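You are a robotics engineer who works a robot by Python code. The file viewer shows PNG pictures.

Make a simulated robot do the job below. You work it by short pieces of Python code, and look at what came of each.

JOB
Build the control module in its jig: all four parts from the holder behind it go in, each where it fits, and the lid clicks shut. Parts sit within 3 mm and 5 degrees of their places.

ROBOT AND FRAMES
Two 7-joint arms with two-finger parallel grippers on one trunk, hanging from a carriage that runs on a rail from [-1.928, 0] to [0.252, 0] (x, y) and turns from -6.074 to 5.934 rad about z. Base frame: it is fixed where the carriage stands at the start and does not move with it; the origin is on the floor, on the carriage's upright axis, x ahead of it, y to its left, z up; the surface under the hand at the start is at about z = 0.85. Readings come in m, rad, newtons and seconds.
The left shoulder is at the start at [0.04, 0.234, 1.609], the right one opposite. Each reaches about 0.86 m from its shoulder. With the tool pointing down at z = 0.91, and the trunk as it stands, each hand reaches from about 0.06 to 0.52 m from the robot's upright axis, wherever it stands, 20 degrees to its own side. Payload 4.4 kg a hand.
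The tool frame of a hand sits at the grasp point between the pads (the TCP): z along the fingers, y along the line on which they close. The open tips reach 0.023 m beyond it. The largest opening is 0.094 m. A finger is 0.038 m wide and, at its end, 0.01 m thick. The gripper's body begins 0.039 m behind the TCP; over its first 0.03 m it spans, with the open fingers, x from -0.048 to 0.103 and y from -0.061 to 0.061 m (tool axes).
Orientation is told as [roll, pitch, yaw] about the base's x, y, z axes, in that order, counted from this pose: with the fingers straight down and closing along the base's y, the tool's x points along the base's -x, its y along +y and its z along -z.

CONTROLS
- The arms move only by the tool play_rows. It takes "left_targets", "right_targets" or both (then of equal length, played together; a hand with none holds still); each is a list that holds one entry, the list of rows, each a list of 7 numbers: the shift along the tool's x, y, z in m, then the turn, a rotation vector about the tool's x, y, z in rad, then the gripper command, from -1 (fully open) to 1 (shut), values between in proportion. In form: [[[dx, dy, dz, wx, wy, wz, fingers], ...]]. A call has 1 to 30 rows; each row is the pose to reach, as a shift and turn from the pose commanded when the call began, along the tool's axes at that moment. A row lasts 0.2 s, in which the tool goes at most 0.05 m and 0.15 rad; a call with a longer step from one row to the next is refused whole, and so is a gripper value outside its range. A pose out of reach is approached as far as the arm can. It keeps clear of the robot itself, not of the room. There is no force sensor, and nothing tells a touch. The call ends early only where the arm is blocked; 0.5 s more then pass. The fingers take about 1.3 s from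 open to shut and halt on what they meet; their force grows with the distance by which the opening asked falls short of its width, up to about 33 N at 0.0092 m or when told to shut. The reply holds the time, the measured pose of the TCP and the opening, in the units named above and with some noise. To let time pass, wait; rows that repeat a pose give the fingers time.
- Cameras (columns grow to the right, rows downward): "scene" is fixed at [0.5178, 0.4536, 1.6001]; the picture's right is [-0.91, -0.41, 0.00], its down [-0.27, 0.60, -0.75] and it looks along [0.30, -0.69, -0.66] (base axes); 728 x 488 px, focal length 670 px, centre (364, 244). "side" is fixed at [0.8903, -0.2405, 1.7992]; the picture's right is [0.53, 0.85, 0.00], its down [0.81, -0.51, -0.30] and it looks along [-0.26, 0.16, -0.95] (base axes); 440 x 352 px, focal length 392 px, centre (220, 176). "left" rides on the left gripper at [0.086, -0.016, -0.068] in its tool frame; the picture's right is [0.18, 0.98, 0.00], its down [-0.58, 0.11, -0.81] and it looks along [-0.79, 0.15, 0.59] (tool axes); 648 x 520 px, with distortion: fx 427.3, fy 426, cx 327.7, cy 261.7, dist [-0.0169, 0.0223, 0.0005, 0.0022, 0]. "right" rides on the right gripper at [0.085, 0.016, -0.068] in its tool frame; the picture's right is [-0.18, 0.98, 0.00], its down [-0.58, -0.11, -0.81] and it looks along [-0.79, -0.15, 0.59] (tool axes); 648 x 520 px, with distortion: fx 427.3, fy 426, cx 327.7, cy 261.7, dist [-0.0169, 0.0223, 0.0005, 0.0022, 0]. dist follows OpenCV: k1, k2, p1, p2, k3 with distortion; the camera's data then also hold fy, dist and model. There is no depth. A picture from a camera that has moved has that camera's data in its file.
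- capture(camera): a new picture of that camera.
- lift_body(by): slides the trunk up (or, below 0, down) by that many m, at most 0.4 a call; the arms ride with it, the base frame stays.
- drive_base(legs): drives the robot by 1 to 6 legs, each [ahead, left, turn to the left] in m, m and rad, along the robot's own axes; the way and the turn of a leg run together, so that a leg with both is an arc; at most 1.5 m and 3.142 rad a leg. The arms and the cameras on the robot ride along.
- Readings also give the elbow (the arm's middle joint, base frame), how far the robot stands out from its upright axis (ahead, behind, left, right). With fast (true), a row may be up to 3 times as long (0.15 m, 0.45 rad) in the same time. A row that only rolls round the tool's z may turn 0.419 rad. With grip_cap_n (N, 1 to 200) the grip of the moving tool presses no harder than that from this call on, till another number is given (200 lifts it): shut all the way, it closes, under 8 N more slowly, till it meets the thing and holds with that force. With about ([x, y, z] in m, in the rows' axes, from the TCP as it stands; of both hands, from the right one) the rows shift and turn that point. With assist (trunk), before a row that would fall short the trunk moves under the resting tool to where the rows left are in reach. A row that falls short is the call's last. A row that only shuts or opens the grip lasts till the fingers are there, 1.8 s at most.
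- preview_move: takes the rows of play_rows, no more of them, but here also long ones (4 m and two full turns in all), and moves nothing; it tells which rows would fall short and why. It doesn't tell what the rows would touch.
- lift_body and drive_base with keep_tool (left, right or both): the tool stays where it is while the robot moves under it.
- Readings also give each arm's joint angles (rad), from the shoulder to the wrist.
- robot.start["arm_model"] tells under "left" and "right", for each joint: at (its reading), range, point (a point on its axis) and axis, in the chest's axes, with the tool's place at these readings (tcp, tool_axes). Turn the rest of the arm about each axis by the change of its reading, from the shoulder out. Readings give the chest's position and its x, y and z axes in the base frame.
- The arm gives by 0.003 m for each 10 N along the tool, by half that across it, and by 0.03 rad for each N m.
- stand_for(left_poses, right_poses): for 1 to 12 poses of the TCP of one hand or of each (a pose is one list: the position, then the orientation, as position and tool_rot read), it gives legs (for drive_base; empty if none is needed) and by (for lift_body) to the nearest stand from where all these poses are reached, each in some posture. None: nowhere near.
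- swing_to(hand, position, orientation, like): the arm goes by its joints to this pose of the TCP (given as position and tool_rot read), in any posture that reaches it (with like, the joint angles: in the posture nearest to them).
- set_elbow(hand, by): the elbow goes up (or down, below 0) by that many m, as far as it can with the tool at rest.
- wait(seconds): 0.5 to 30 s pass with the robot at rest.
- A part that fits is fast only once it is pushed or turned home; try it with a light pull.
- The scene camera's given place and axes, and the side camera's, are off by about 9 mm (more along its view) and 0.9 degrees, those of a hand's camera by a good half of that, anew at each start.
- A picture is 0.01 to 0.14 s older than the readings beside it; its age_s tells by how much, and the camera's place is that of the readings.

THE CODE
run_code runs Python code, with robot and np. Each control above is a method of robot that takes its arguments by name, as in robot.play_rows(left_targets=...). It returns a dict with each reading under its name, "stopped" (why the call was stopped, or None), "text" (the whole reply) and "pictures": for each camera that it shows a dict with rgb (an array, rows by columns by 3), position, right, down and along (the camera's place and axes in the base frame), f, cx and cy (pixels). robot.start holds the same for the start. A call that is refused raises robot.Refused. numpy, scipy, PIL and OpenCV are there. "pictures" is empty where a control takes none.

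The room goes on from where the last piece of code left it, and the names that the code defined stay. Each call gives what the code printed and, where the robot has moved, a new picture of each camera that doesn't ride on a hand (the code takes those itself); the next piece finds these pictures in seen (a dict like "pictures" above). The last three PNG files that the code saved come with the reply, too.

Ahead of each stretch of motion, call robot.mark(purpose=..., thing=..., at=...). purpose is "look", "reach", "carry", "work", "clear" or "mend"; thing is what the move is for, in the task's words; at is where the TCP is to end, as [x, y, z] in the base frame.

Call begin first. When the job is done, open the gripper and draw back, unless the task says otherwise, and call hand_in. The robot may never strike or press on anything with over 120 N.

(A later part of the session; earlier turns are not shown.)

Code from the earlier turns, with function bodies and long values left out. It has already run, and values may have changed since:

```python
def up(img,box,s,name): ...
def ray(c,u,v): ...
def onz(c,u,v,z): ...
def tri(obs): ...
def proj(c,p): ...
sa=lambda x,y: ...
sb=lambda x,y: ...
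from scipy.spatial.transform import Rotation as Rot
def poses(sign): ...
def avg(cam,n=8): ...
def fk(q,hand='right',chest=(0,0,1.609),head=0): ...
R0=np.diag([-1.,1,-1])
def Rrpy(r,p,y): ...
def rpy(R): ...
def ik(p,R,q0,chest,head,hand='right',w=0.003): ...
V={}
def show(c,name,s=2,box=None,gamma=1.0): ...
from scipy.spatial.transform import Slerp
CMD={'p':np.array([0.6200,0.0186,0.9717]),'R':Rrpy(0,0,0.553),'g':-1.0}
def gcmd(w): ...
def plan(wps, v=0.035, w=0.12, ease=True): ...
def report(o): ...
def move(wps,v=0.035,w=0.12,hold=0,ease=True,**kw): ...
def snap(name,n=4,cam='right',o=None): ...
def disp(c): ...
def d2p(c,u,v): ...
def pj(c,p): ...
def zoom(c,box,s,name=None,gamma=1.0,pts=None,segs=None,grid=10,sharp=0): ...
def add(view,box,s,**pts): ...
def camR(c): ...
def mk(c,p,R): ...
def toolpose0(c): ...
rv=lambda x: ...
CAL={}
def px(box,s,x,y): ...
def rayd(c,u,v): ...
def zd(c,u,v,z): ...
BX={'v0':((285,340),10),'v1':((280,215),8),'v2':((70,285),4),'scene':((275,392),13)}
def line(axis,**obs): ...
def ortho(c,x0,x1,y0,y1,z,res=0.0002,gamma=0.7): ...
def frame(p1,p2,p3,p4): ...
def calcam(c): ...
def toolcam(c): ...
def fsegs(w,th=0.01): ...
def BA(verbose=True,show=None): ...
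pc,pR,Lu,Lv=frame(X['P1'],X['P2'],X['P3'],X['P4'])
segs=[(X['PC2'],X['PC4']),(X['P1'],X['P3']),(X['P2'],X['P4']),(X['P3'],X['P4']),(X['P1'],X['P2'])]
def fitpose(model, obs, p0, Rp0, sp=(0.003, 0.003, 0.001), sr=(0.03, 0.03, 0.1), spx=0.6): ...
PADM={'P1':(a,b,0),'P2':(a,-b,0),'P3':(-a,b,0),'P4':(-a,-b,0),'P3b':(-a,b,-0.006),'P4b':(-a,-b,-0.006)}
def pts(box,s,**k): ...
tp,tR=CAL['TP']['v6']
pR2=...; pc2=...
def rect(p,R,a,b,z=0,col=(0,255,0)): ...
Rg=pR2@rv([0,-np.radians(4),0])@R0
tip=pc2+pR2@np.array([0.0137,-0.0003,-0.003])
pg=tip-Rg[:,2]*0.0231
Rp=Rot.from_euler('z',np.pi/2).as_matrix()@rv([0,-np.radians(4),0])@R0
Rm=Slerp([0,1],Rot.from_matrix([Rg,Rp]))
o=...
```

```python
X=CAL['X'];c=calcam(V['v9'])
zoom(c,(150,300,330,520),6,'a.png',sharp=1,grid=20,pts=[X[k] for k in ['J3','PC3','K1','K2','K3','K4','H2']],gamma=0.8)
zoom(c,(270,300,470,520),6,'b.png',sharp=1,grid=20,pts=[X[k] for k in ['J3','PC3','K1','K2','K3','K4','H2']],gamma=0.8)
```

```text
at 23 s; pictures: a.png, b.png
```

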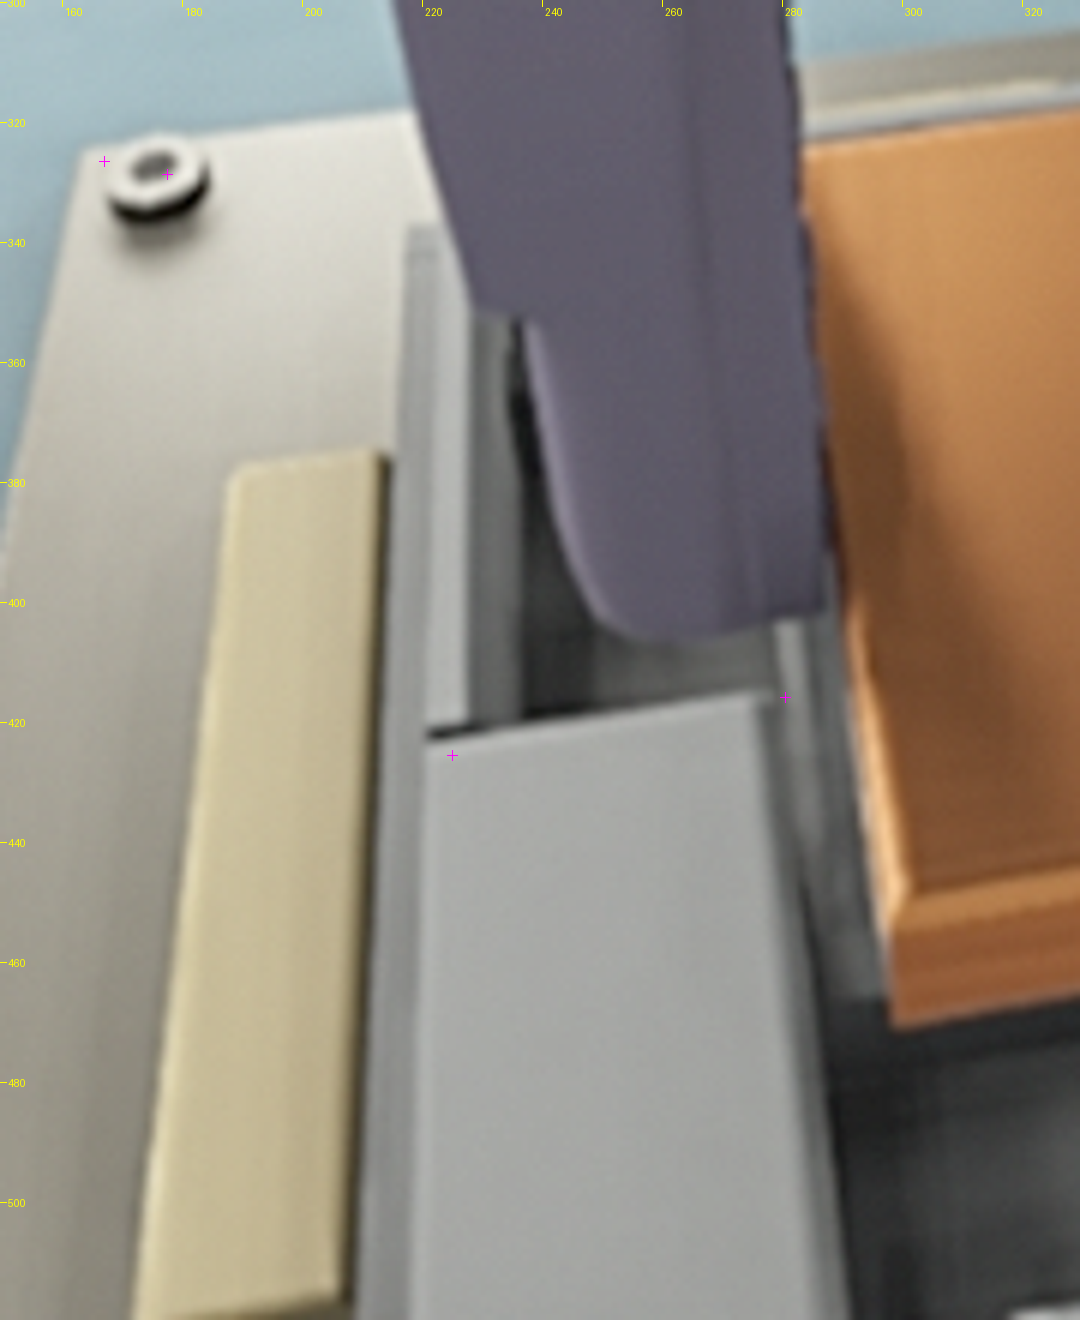

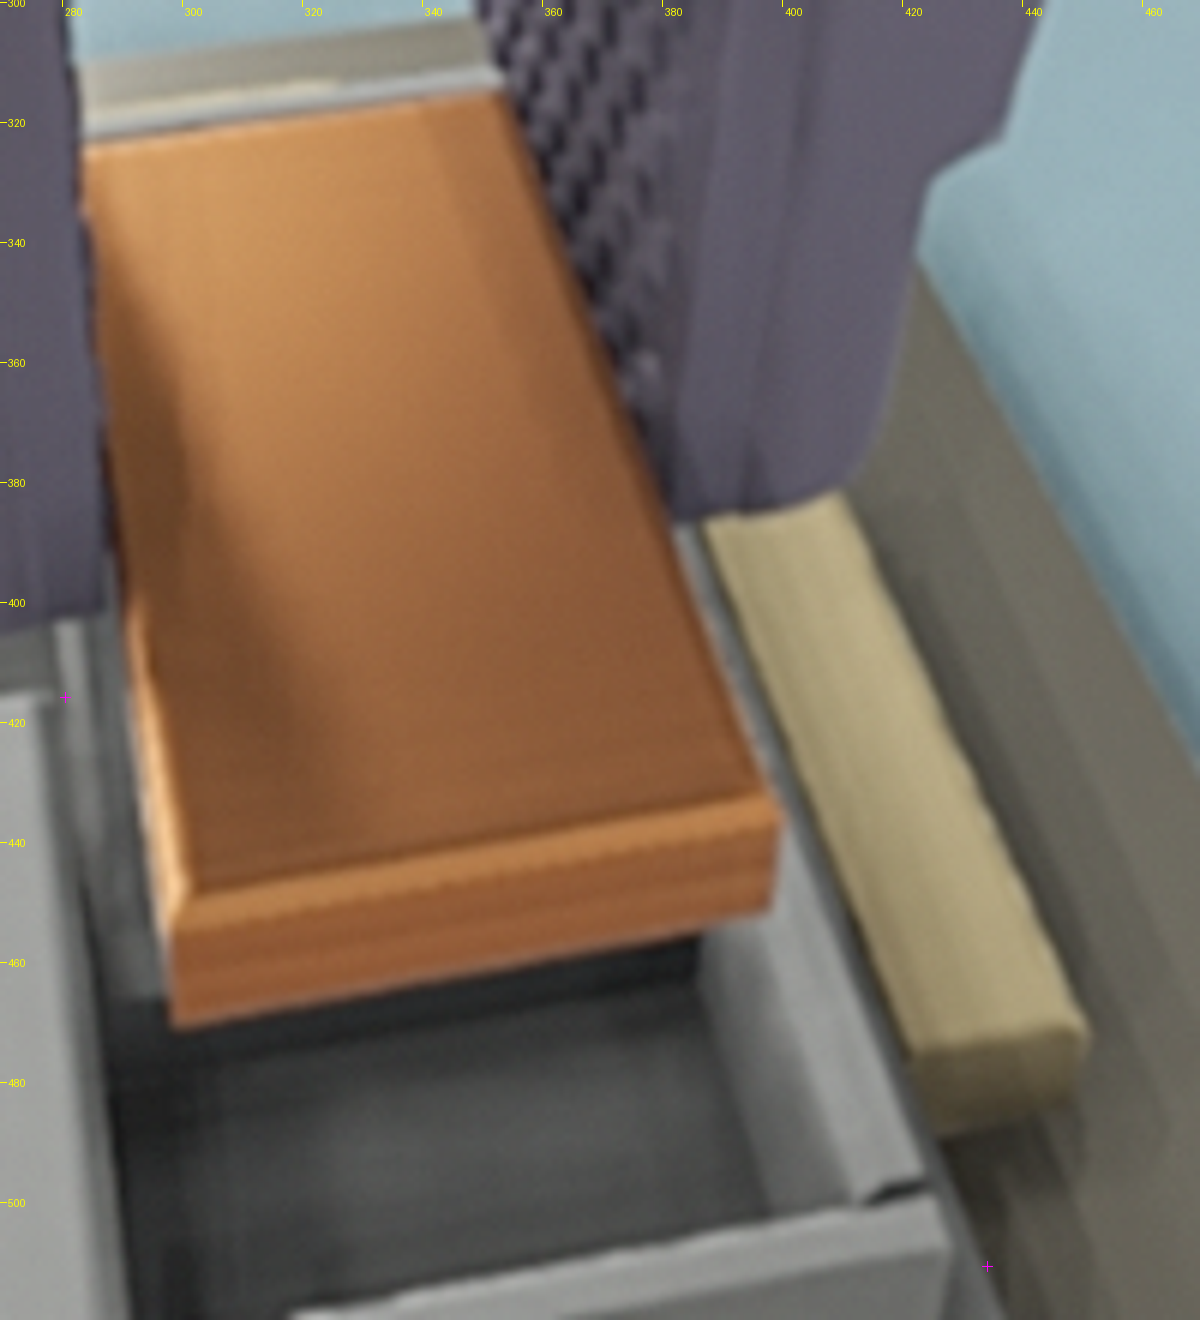

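```python
add('v9',(150,300),6,J3=(154,166),PC3=(82,150),K3=(426,745),K1=(757,700))
add('v9',(270,300),6,H2=(950,1243))
BA(['v9','v2','v3'],show='JKHP')
X=CAL['X']
print('far border',line(1,v0=[(520,358),(940,488)],v1=[(480,316),(900,398)],v2=[(380,256),(660,247)],scene=[(310,760),(430,550)]))
BX['v9']=((150,300),6)
print('near border light',line(1,v0=[(410,590),(690,685)],scene=[(600,810),(690,645)],v9=[(789,630),(815,820)]))
print('-y rib +y edge',line(0,v0=[(985,400),(900,655)],v1=[(968,318),(905,468)],v2=[(686,185),(660,343)],scene=[(470,390),(740,500)]))
print('-y rib -y edge',line(0,v0=[(1042,410),(975,675)],v1=[(1020,322),(972,478)],v2=[(720,185),(697,343)],scene=[(490,362),(765,462)],v9=[(850,998)]))
print('+y rib +y edge',line(0,v0=[(450,255),(275,625)],v1=[(425,205),(262,450)],scene=[(200,805),(615,975)]))
print('+y rib -y edge',line(0,v0=[(500,265),(330,640)],v1=[(470,215),(325,462)],scene=[(205,772),(620,930)]))
BX['v3']=((0,340),6)
print('far wall inner top',line(1,v0=[(410,160),(1295,425)],v1=[(370,120),(1290,300)],v2=[(380,150),(870,136)],v3=[(10,692),(600,530)],v9=[(720+858,1195),(720+775,950)]))
print('floor at far wall',line(1,v0=[(1080,495),(1240,535)],v1=[(1030,410),(1230,450)],v2=[(730,213),(860,210)],scene=[(565,235),(500,355)],v3=[(200,910),(610,778)],v9=[(720+700,990),(720+770,1205)]))
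tp,tR=CAL['TP']['v9'];print('tool',tp,rpy(tR),'cmd',CMD['p'],rpy(CMD['R']))
tpad,tRpad=fitpose(PADM,[(toolcam(V['v9']),pts((270,300),6,P2=(503,90),P3=(172,915),P4=(783,808),P3b=(173,1029),P4b=(771,909)))],Rg.T@(pc2-pg),Rg.T@pR2,sp=(0.002,0.0003,0.001),sr=(0.02,0.02,0.005))
print('pad world',tp+tR@tpad,np.degrees(Rot.from_matrix(tR@tRpad).as_euler('xyz')))
```

```text
cost 42.90318632033302 317 mount [ 0.0012 -0.0005 -0.0037 -0.0078  0.0091  0.     -0.0009  0.0008  0.0001] sd [0.0004 0.0003 0.0006 0.0017 0.002  0.0018 0.0002 0.0002 0.0005]
v2 [ 0.0001  0.0002 -0.0002  0.0006 -0.001  -0.0021] {'J2': [-0.0, -0.1], 'J4': [-0.0, 0.3], 'PC2': [0.3, -0.4], 'PC4': [0.3, 0.2], 'K1': [0.3, 0.7], 'K2': [-0.0, -0.3], 'K3': [0.4, -0.4], 'K4': [-0.3, -0.5], 'H2': [-0.4, -0.1], 'P1': [0.3, -0.1], 'P2': [0.1, -0.6], 'P3': [-0.4, 0.1], 'P4': [-0.9, 0.9], 'J3': [0.1, -0.1]}
v3 [ 0.0001 -0.     -0.0002  0.0008  0.0012 -0.0004] {'P1': [-0.0, 0.2], 'P2': [0.3, 0.2], 'P3': [-0.2, -0.1], 'P4': [0.1, -0.5], 'J2': [0.1, 0.1], 'PC2': [-0.1, 0.3], 'H2': [-0.4, -0.2], 'G2': [-0.0, 0.4]}
v9 [ 0.0004 -0.0001 -0.     -0.0004 -0.0002 -0.0001] {'J3': [-0.0, 0.1], 'PC3': [0.0, 0.1], 'K3': [0.1, -0.1], 'K1': [0.3, -1.2], 'H2': [-0.1, 0.5]}
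F [[-1.1, 0.5], [-0.2, 0.4], [0.0, 0.3], [-0.1, -0.1], [0.2, 0.1], [0.1, -0.6], [0.6, -1.2]]
H1 [0.792  0.0858 0.8791] [0.9 0.5 1. ]
H2 [ 0.792  -0.0061  0.8791] [0.6 0.3 0.8]
J1 [0.8196 0.1118 0.8605] [0.7 0.5 0.9]
J2 [ 0.8192 -0.0321  0.8608] [0.7 0.3 0.8]
J3 [0.7053 0.1118 0.8608] [0.5 0.4 0.8]
J4 [ 0.7051 -0.0319  0.8615] [0.5 0.3 0.9]
K1 [0.7516 0.0346 0.8782] [0.5 0.4 0.8]
K2 [ 0.7518 -0.0061  0.8786] [0.8 0.3 1.1]
K3 [0.7323 0.0344 0.8785] [0.4 0.3 0.7]
K4 [ 0.7321 -0.0062  0.8792] [0.8 0.3 1.1]
P1 [ 0.8001 -0.0604  0.8595] [0.9 0.5 1. ]
P2 [ 0.7929 -0.0822  0.8638] [0.7 0.5 0.9]
P3 [ 0.7591 -0.0469  0.8573] [0.6 0.4 1.1]
P4 [ 0.7517 -0.0694  0.8613] [0.5 0.5 1. ]
PC1 [0.8272 0.1196 0.8567] [1.1 0.7 1.5]
PC2 [ 0.8271 -0.0399  0.8568] [1.  0.4 1. ]
PC3 [0.6978 0.1192 0.8575] [0.6 0.6 0.9]
PC4 [ 0.6977 -0.0396  0.8584] [0.7 0.3 1.2]
far border (array([0.7826, 0.8622]), array([-0.1, -0.1, -0.3,  0.7, -0.3, -0.1, -0. ,  0.3]))
near border light (array([0.7542, 0.8633]), array([ 0. , -0.2,  0.1,  0.2, -0.2,  0. ]))
-y rib +y edge (array([0.0247, 0.8702]), array([ 0.5,  0.4, -0.2, -0.1, -0.3, -0.3, -0.2,  0.1]))
-y rib -y edge (array([0.0198, 0.8694]), array([ 0.5, -0.9,  0.5, -0.5,  0. ,  0. ,  0.4, -0.3,  0.2]))
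+y rib +y edge (array([0.0756, 0.8701]), array([ 0.3,  0.2, -0.1, -0.2,  0. , -0.1]))
+y rib -y edge (array([0.0711, 0.8689]), array([ 0.3,  0. ,  0.4, -0.7,  0.5, -0.6]))
far wall inner top (array([0.7893, 0.8766]), array([ 0.1, -0.1, -0.2,  0.5, -0.2, -0.1, -0. ,  0. , -0.1,  0.2]))
floor at far wall (array([0.7882, 0.8613]), array([-1. , -0.3, -0.5, -0.2,  0.9,  0.9, -0.4, -0.9,  0.3,  0.4,  0.4,  0.4]))
tool [0.7674 0.0253 0.9399] [-0.0003 -0.0702  1.5746] cmd [0.767 0.025 0.94 ] [ 0.     -0.0698  1.5708]
pose [0.0139 0.0003 0.0192] [179.94  -3.8  179.7 ] sd [0.25 0.1  0.39] [0.55 0.41 0.18] res [ 0.2  0.5 -1.   1.4  0.5  0.5  0.1 -1.8  0.3 -0.5]
pad world [0.7671 0.0127 0.9197] [-0.1011 -0.2234 90.5128]
at 23 s; pictures: none, as the robot has not moved
```

```python
phi=np.radians(11)
Rpad=rv([0,-phi,0])@Rot.from_euler('z',np.pi/2).as_matrix()
Rt=Rpad@tRpad.T
com=np.array([0.7678,0.0479,0.8745]);pt=com+0.003*Rpad[:,2]-Rt@tpad
print(pt,rpy(Rt))
for xx in (0.019,-0.009,-0.019):
    for y in (0.022,0.01155,-0.01155,-0.022): print(xx,y,pt+Rt@np.array([xx,y,0.0231]))
print([ (com+Rpad@np.array([a_*0.022,b_*0.012,-0.003])) for a_ in (1,-1) for b_ in (1,-1)])
off=np.array([0.0005,0.0002,-0.0001]);Rc=rv([0,0,-0.003])@Rt
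o=move([(pt-off+[0,-0.002,0.022],Rc,1),(pt-off+[0,0,0.009],Rc,1)],v=[0.015,0.008],w=0.07)
snap('v10',o=o)
X=CAL['X']
zoom(calcam(V['v10']),(150,240,510,520),4,'a.png',sharp=1,grid=20,pts=[X[k] for k in ['J3','PC3','K1','K2','K3','K4','H2','J1']],gamma=0.8)
```

```text
[0.7638 0.0605 0.8972] [-0.191  -0.0661  1.5783]
0.019 0.022 [0.7467 0.0432 0.8692]
0.019 0.01155 [0.757  0.0432 0.8712]
0.019 -0.01155 [0.7797 0.043  0.8755]
0.019 -0.022 [0.7899 0.043  0.8775]
-0.009 0.022 [0.7465 0.0711 0.871 ]
-0.009 0.01155 [0.7568 0.0711 0.873 ]
-0.009 -0.01155 [0.7794 0.071  0.8774]
-0.009 -0.022 [0.7897 0.0709 0.8794]
-0.019 0.022 [0.7464 0.0811 0.8717]
-0.019 0.01155 [0.7567 0.0811 0.8737]
-0.019 -0.01155 [0.7794 0.081  0.8781]
-0.019 -0.022 [0.7896 0.0809 0.88  ]
[array([0.7566, 0.0699, 0.8693]), array([0.7802, 0.0699, 0.8738]), array([0.7566, 0.0259, 0.8693]), array([0.7802, 0.0259, 0.8738])]
t 24.3 stop None pos [0.763, 0.0629, 0.9046] rot [-0.189, -0.068, 1.577] w 0.0231 | d mm [-0.3  2.6 -1.7] dr [0.0019 0.002  0.0018] 
  q [0.332, 0.461, -0.784, 1.428, 0.412, -1.248, -0.368] elbow [0.5926, -0.2328, 1.1509] chest [0.2438, 0.0, 1.4683]
at 24 s; pictures: scene, side, a.png
```

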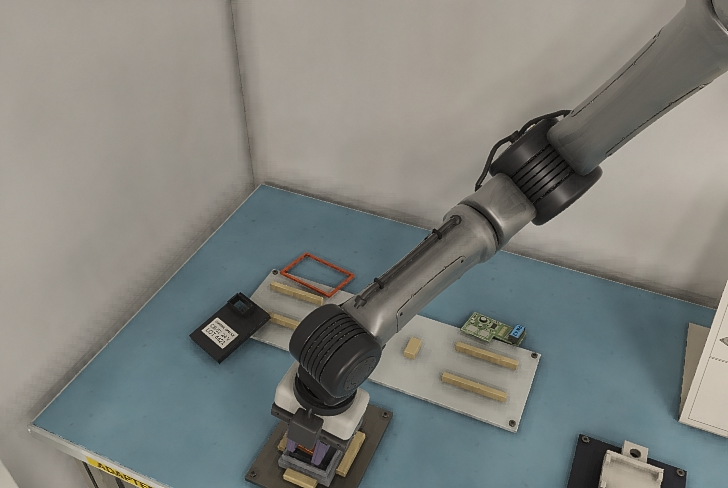

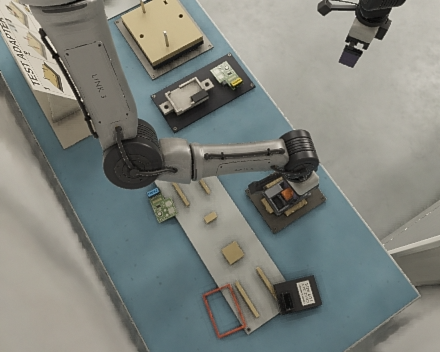

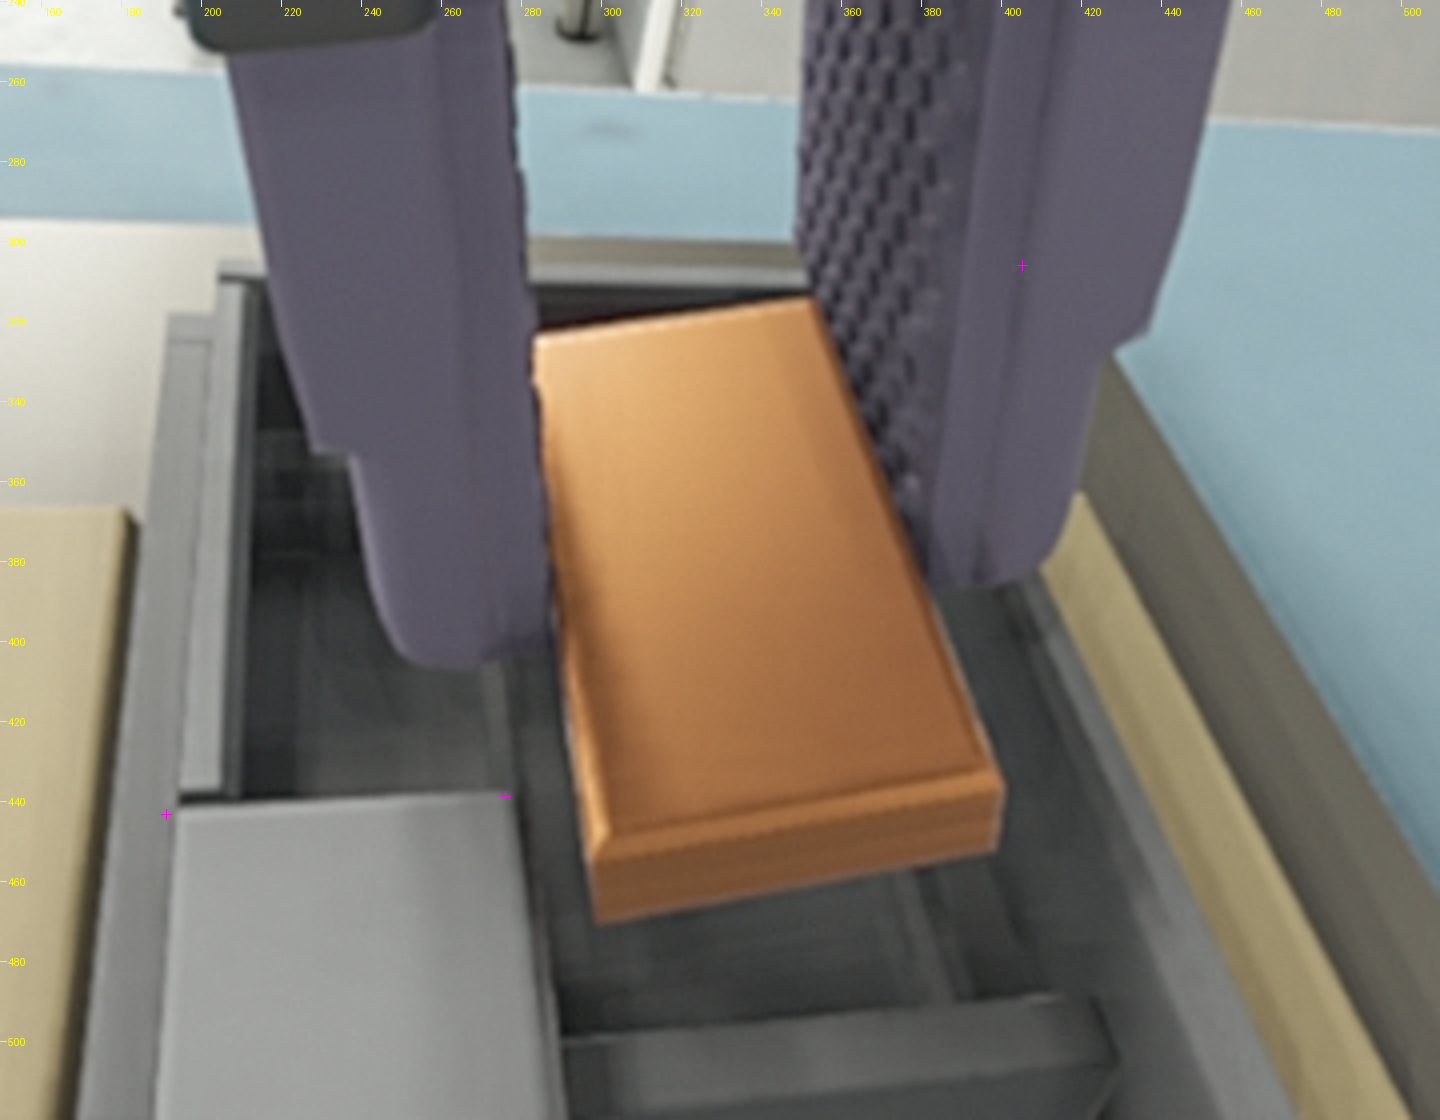

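```python
print(toolpose0(V['v10'])[0],V['v10']['read']['right_position'])
zoom(calcam(V['v10']),(100,270,300,460),6,'a.png',sharp=1,grid=20,pts=[X[k] for k in ['J3','PC3','K1','K3']],gamma=0.8)
zoom(calcam(V['v10']),(260,420,480,520),6,'b.png',sharp=1,grid=20,gamma=0.6)
```

```text
[0.7634 0.0615 0.9051] [0.763, 0.0629, 0.9046]
at 24 s; pictures: a.png, b.png
```

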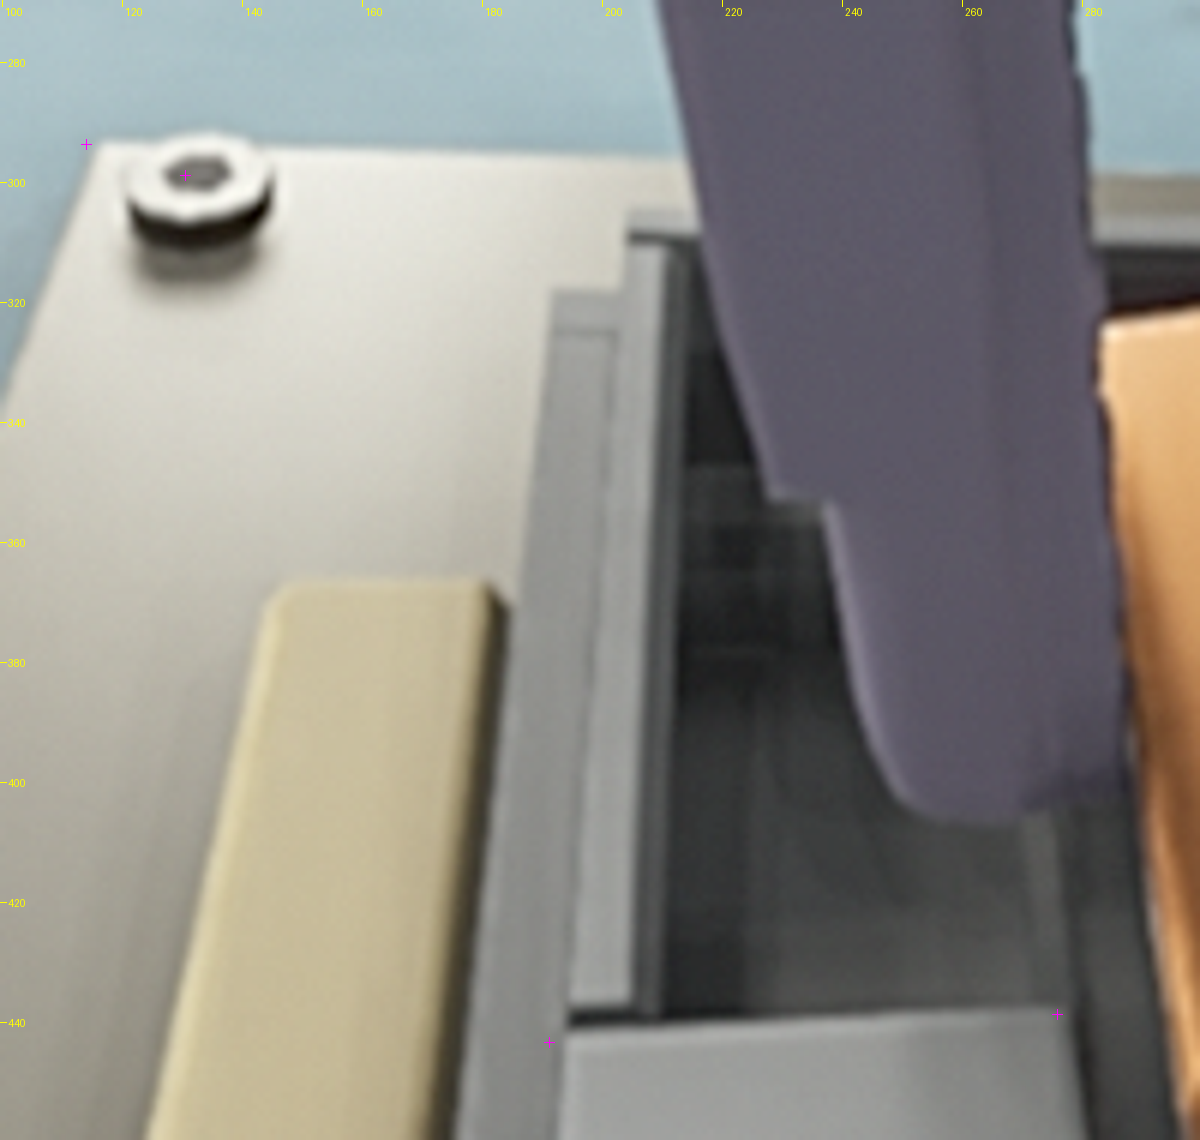

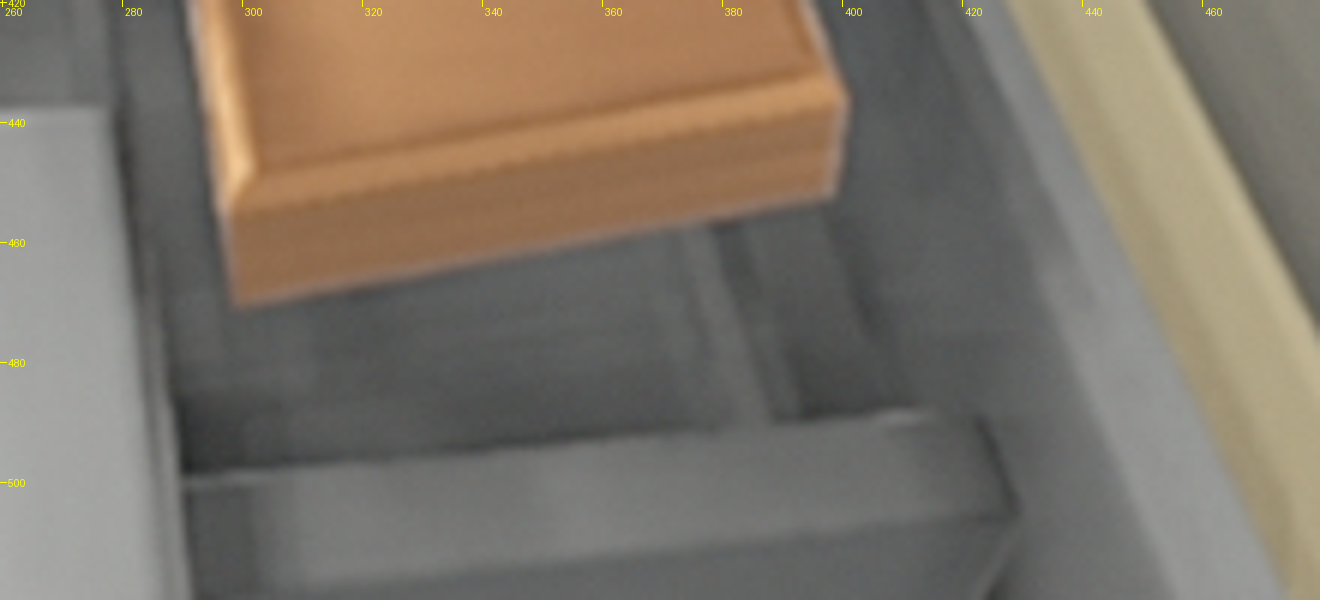

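```python
add('v10',(100,270),6,J3=(198,173),PC3=(100,141),K3=(566,1033),K1=(1066,1008))
BA(['v10','v9'],show='KH')
X=CAL['X'];c=CAL['C']['v10']
for z in (0.861,0.863):
    print(z,'far rail',[zd(c,*px((260,420),6,*q),z)[:2] for q in [(733,425),(775,425),(805,420)]],'near rail',[zd(c,*px((100,270),6,*q),z)[:2] for q in [(1025,850),(1062,850)]])
print('rib',[zd(c,*px((260,420),6,*q),0.870)[:2] for q in [(190,482),(900,415),(300,585),(1015,512)]])
print('H3',zd(c,*px((100,270),6,627,211),0.879),'ledge',[zd(c,*px((100,270),6,552,290),z) for z in (0.868,0.870)])
BX['v10']=((260,420),6)
print('far rail chamfer centre',line(1,v0=[(520,358),(940,488)],v1=[(480,316),(900,398)],v2=[(380,256),(660,247)],v10=[(693,228),(754,425)]))
print('-y rib +y edge',line(0,v0=[(985,400),(900,655)],v1=[(968,318),(905,468)],v2=[(686,185),(660,343)],v10=[(190,482),(900,415)]))
print('-y rib -y edge',line(0,v0=[(1042,410),(975,675)],v1=[(1020,322),(972,478)],v2=[(720,185),(697,343)],v10=[(300,585),(1015,512)]))
tp,tR=CAL['TP']['v10'];print('tool',tp,rpy(tR),'cmd',CMD['p'],rpy(CMD['R']))
print('pad com',tp+tR@(tpad-0.003*tRpad[:,2]),np.degrees(Rot.from_matrix(tR@tRpad).as_euler('xyz')))
```

```text
cost 43.94155437925362 331 mount [ 0.0013 -0.0005 -0.0039 -0.008   0.0092  0.0003 -0.0009  0.0009 -0.    ] sd [0.0004 0.0003 0.0006 0.0017 0.0019 0.0018 0.0002 0.0002 0.0005]
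v9 [ 0.0006  0.     -0.0001 -0.0004 -0.0005 -0.0006] {'J3': [-0.0, 0.1], 'PC3': [0.1, 0.0], 'K3': [0.2, -0.1], 'K1': [0.1, -1.1], 'H2': [-0.1, 0.5]}
v10 [-0.0003 -0.0003  0.     -0.0002  0.0002  0.0007] {'J3': [-0.0, -0.0], 'PC3': [-0.1, 0.1], 'K3': [-0.1, 0.0], 'K1': [0.2, -0.1]}
F [[-1.1, 0.5], [-0.2, 0.4], [0.1, 0.3], [0.0, -0.1], [0.3, 0.1], [0.1, -0.5], [0.7, -1.2]]
H1 [0.7922 0.0859 0.8792] [0.9 0.5 1. ]
H2 [ 0.7921 -0.006   0.8791] [0.5 0.3 0.8]
K1 [0.7517 0.0347 0.8782] [0.4 0.3 0.7]
K2 [ 0.7519 -0.006   0.8786] [0.8 0.3 1. ]
K3 [0.7325 0.0345 0.8785] [0.4 0.3 0.7]
K4 [ 0.7322 -0.0061  0.8792] [0.7 0.3 1. ]
0.861 far rail [array([0.7812, 0.0294]), array([0.7831, 0.0292]), array([0.7846, 0.0293])] near rail [array([0.7538, 0.0565]), array([0.7557, 0.0564])]
0.863 far rail [array([0.7803, 0.0283]), array([0.7822, 0.0281]), array([0.7837, 0.0282])] near rail [array([0.7534, 0.0549]), array([0.7553, 0.0548])]
rib [array([0.7548, 0.024 ]), array([0.7845, 0.0241]), array([0.7584, 0.0198]), array([0.7879, 0.0198])]
H3 [0.7326 0.0852 0.879 ] ledge [array([0.7285, 0.0919, 0.868 ]), array([0.7286, 0.0894, 0.87  ])]
far rail chamfer centre (array([0.781 , 0.8639]), array([ 0.3,  0.2, -0.6,  0.4, -0.1,  0.1, -0.1, -0.2]))
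-y rib +y edge (array([0.0254, 0.8674]), array([ 0.3,  0.2, -0.1, -0.1, -0.2, -0.2,  0.1,  0.1]))
-y rib -y edge (array([0.0196, 0.8705]), array([ 0.7, -0.8,  0.6, -0.4,  0. ,  0.1, -0. , -0. ]))
tool [0.7631 0.0612 0.9051] [-0.1889 -0.0676  1.5779] cmd [0.7633 0.0603 0.9063] [-0.191  -0.0661  1.5753]
pad com [0.767  0.0486 0.8823] [-10.8796  -0.0848  89.9841]
at 24 s; pictures: none, as the robot has not moved
```

```python
o=move([(CMD['p']+[0.0012,-0.0005,-0.0068],CMD['R'],1)],v=0.003)
snap('v11',o=o)
zoom(calcam(V['v11']),(100,250,460,520),4,'a.png',sharp=1,grid=20,pts=[X[k] for k in ['J3','PC3','K1','K3']],gamma=0.8)
```

```text
t 25.4 stop None pos [0.7651, 0.0603, 0.8999] rot [-0.189, -0.068, 1.577] w 0.0231 | d mm [0.6 0.5 0.4] dr [0.0019 0.002  0.0018] 
  q [0.333, 0.456, -0.785, 1.407, 0.412, -1.232, -0.374] elbow [0.5895, -0.23, 1.1454] chest [0.2438, 0.0, 1.4683]
at 25 s; pictures: scene, side, a.png
```

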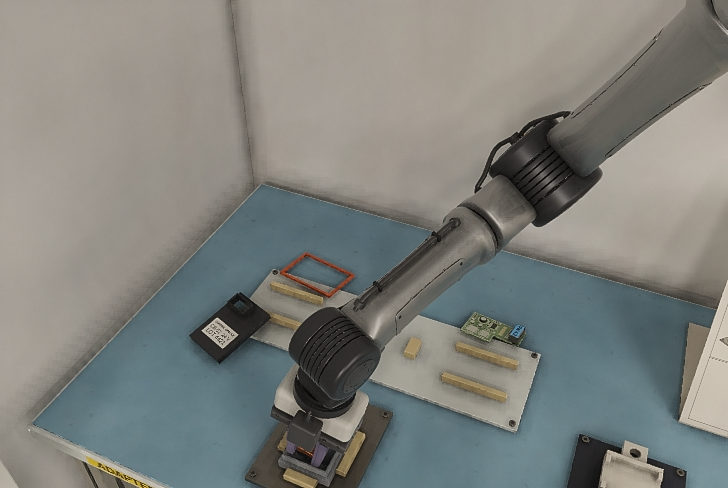

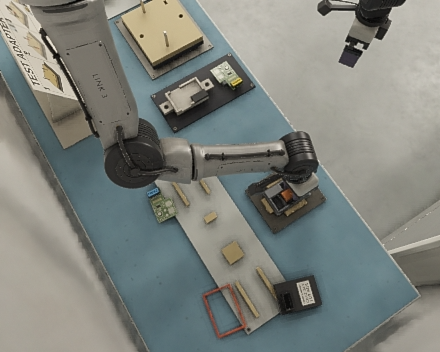

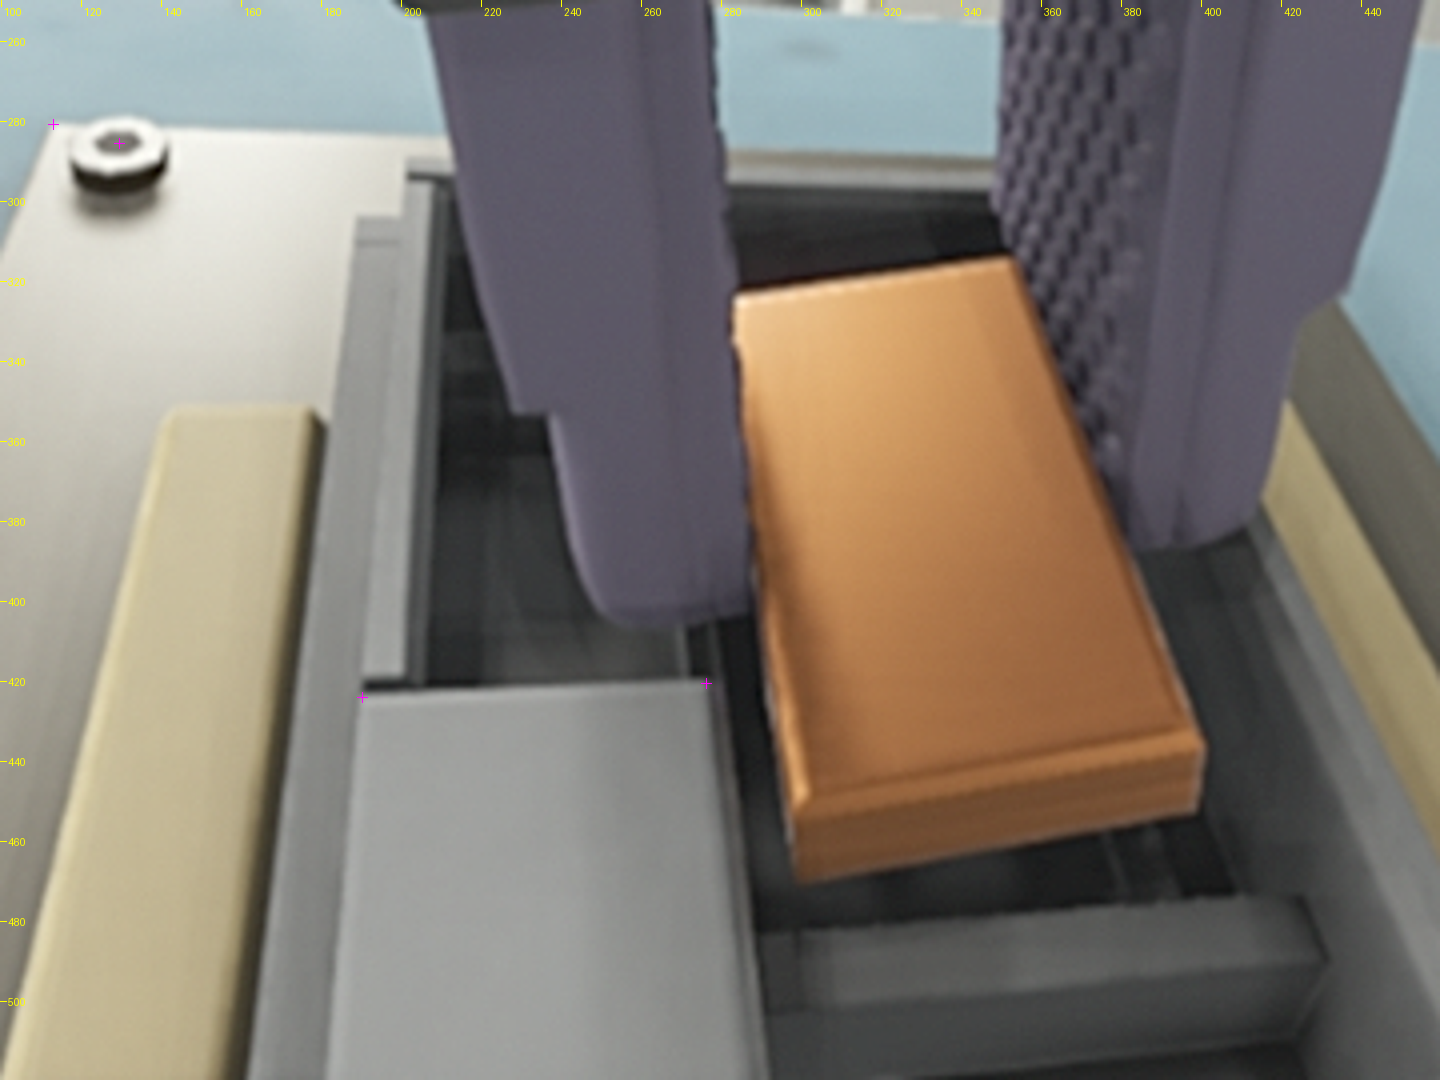

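```python
tp,tR=toolpose0(V['v11']);pcom=tp+tR@(tpad-0.003*tRpad[:,2]);print('pad com',pcom)
if abs(pcom[0]-0.7683)<0.0009 and abs(pcom[1]-0.0478)<0.0008:
    robot.mark(purpose='clear',thing='orange pad',at=(CMD['p']+[0,0,0.04]).tolist())
    o=move([(CMD['p'],CMD['R'],gcmd(0.0268))])
    snap('v12',o=o)
    zoom(calcam(V['v12']),(100,250,460,520),4,'a.png',sharp=1,grid=20,pts=[X[k] for k in ['J3','PC3','K1','K3']],gamma=0.8)
```

```text
pad com [0.7679 0.0481 0.8767]
t 26.1 stop None pos [0.7645, 0.0596, 0.9002] rot [-0.189, -0.068, 1.577] w 0.0259 | d mm [ 0.  -0.2  0.7] dr [0.0019 0.002  0.0018] 
  q [0.333, 0.457, -0.785, 1.405, 0.412, -1.23, -0.375] elbow [0.5925, -0.2294, 1.1496] chest [0.2438, -0.0001, 1.4684]
at 26 s; pictures: scene, side, a.png
```

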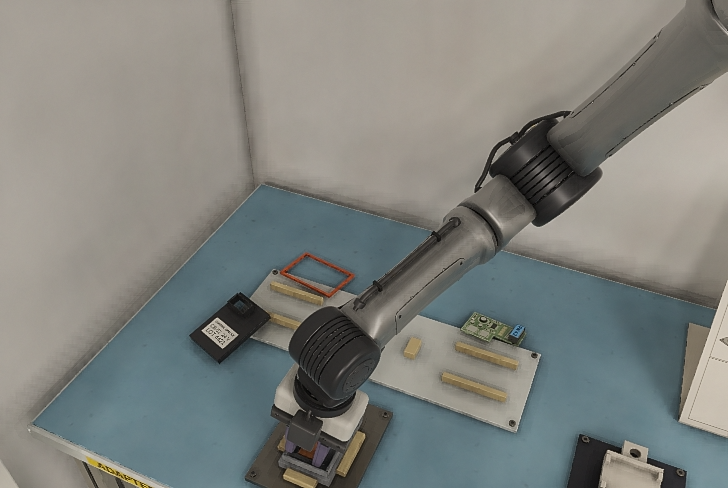

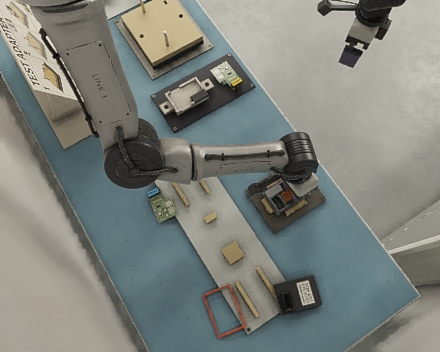

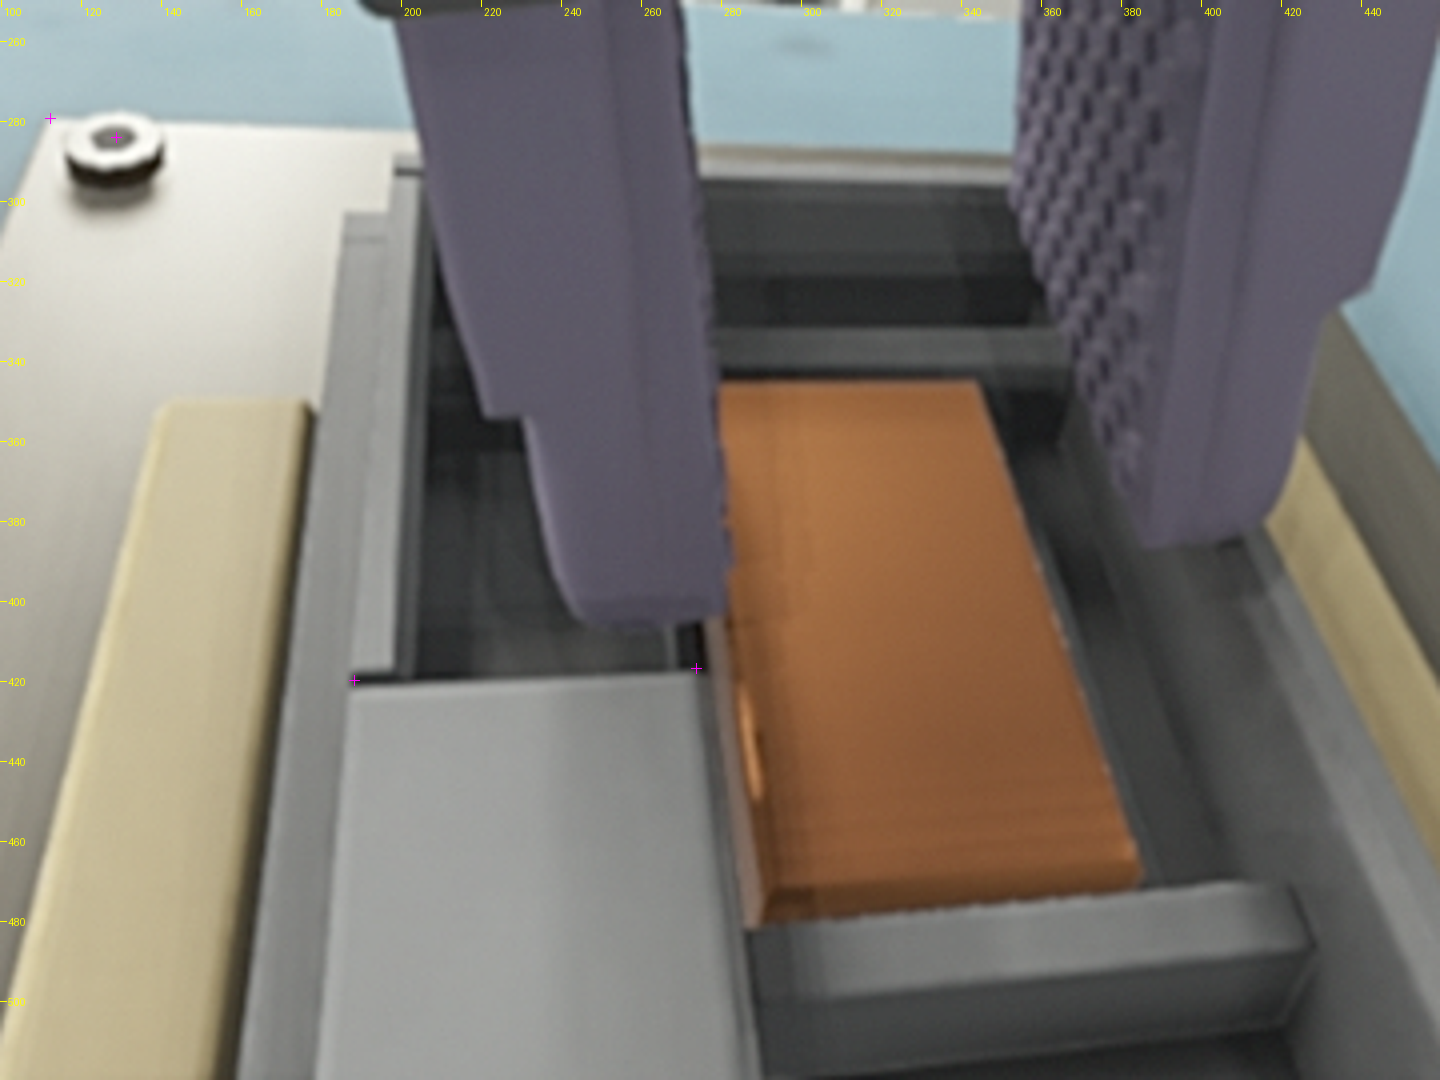

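```python
add('v12',(100,250),4,J3=(113,137),PC3=(47,118))
BA(['v12'],show='B')
c=CAL['C']['v12']
pp,pRr=fitpose(PADM,[(c,pts((100,250),4,P2=(977,381),P3=(762,908),P4=(1140,862)))],np.array([0.7686,0.0478,0.867]),Rot.from_euler('z',np.pi/2).as_matrix(),sp=(0.002,0.001,0.002),sr=(0.1,0.1,0.1))
print('K3 now',zd(c,*px((100,250),4,349,688),0.8785),'H3',zd(c,*px((100,250),4,395,155),0.879))
sc=CAL['C']['scene'];sd_=CAL['C']['side']
for n,(a_,b_) in {'c1':((868,350),(82,318)),'c2':((962,385),(90,337)),'c3':((880,520),(135,290)),'c4':((778,480),(146,308))}.items(): pass
def t2(a_,b_): return tri([(sc,*px((445,295),12,*a_)),(sd_,*px((130,130),5,*b_))])
print(t2((868,350),(92,338)),t2((962,385),(82,316)),t2((880,520),(135,290)),t2((778,480),(147,309)),sep='\n')
print('stand',[zd(sd_,u,v,0.85) for u,v in [(128,113),(66,147)]],tri([(sc,727,270),(sd_,67,98)]))
```

```text
cost 44.0332271407737 341 mount [ 0.0013 -0.0005 -0.0039 -0.008   0.0093  0.0002 -0.0008  0.0009  0.    ] sd [0.0004 0.0003 0.0006 0.0017 0.0018 0.0018 0.0002 0.0002 0.0005]
v12 [ 0.0002  0.     -0.      0.     -0.0001 -0.0001] {'J3': [0.0, 0.0], 'PC3': [0.0, -0.0]}
F [[-1.1, 0.5], [-0.2, 0.4], [0.1, 0.3], [0.0, -0.1], [0.3, 0.1], [0.1, -0.5], [0.7, -1.2]]
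B1 [ 0.6536 -0.2632  0.8542] [0.9 0.8 1.5]
B2 [ 0.661  -0.2129  0.8618] [0.8 0.8 1.3]
B3 [ 0.616  -0.2063  0.8628] [0.8 0.8 1.5]
pose [0.7681 0.0486 0.8673] [-3.41 -0.3  90.47] sd [0.26 0.46 0.63] [0.58 0.95 0.29] res [-0.1 -0.  -0.1 -0.   0.2  0.1]
K3 now [0.7324 0.0341 0.8785] H3 [0.7322 0.0848 0.879 ]
(array([ 0.5867, -0.2533,  0.8657]), [np.float64(0.0004210297475800413), np.float64(0.00042102974758025536)])
(array([ 0.5745, -0.252 ,  0.8662]), [np.float64(0.0002582525592959072), np.float64(0.00025825255929581284)])
(array([ 0.578 , -0.2232,  0.8697]), [np.float64(0.0002960836279388297), np.float64(0.00029608362793891803)])
(array([ 0.5905, -0.2229,  0.8714]), [np.float64(7.321883614153337e-05), np.float64(7.321883614133122e-05)])
stand [array([ 0.348 , -0.1846,  0.85  ]), array([ 0.3485, -0.3687,  0.85  ])] (array([ 0.3518, -0.2902,  1.0345]), [np.float64(0.00287066858844285), np.float64(0.0028706685884429734)])
at 26 s; pictures: none, as the robot has not moved
```

```python
q=np.array(o['right_joint angles'])
for p_,rr in [([0.74,-0.01,0.95],(0,0,1.57)),([0.66,-0.14,0.95],(0,0,1.5)),([0.60,-0.24,0.94],(0,0.1,1.43)),([0.582,-0.24,0.888],(0,0.14,1.43))]:
    q,e,el=ik(np.array(p_),Rrpy(*rr),q,(0.2438,0,1.4684),0.553);print(q.round(2),e,el)
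o=move([(CMD['p']-CMD['R'][:,2]*0.022,CMD['R'],CMD['g']),([0.762,0.025,0.955],Rrpy(-0.05,0,1.57),gcmd(0.045))],v=[0.012,0.025])
snap('v13',o=o)
X=CAL['X']
zoom(calcam(V['v13']),(150,300,510,520),4,'a.png',sharp=1,grid=20,pts=[X[k] for k in ['J3','PC3','K1','K3','J1','H1','H2']],gamma=0.8)
```

```text
[ 0.27  0.64 -0.72  1.66  0.66 -1.46 -0.39] 1.9092596710571826e-05 [ 0.599  -0.2988  1.1726]
[-0.11  0.93 -0.63  1.97  0.65 -1.28 -0.23] 3.255310308641254e-05 [ 0.5524 -0.4256  1.2293]
[-0.39  1.11 -0.6   2.04  0.57 -1.13 -0.05] 2.6017100199935282e-05 [ 0.5342 -0.4816  1.2907]
[-0.36  0.98 -0.66  1.9   0.48 -1.13 -0.08] 9.761701645893164e-06 [ 0.5118 -0.4639  1.2506]
t 27.7 stop None pos [0.7614, 0.0249, 0.9558] rot [-0.051, 0.0, 1.573] w 0.0453 | d mm [-0.6 -0.1  0.8] dr [ 0.    -0.001  0.003] 
  q [0.339, 0.562, -0.731, 1.585, 0.593, -1.473, -0.401] elbow [0.6081, -0.2637, 1.1671] chest [0.2438, -0.0001, 1.4684]
at 28 s; pictures: scene, side, a.png
```

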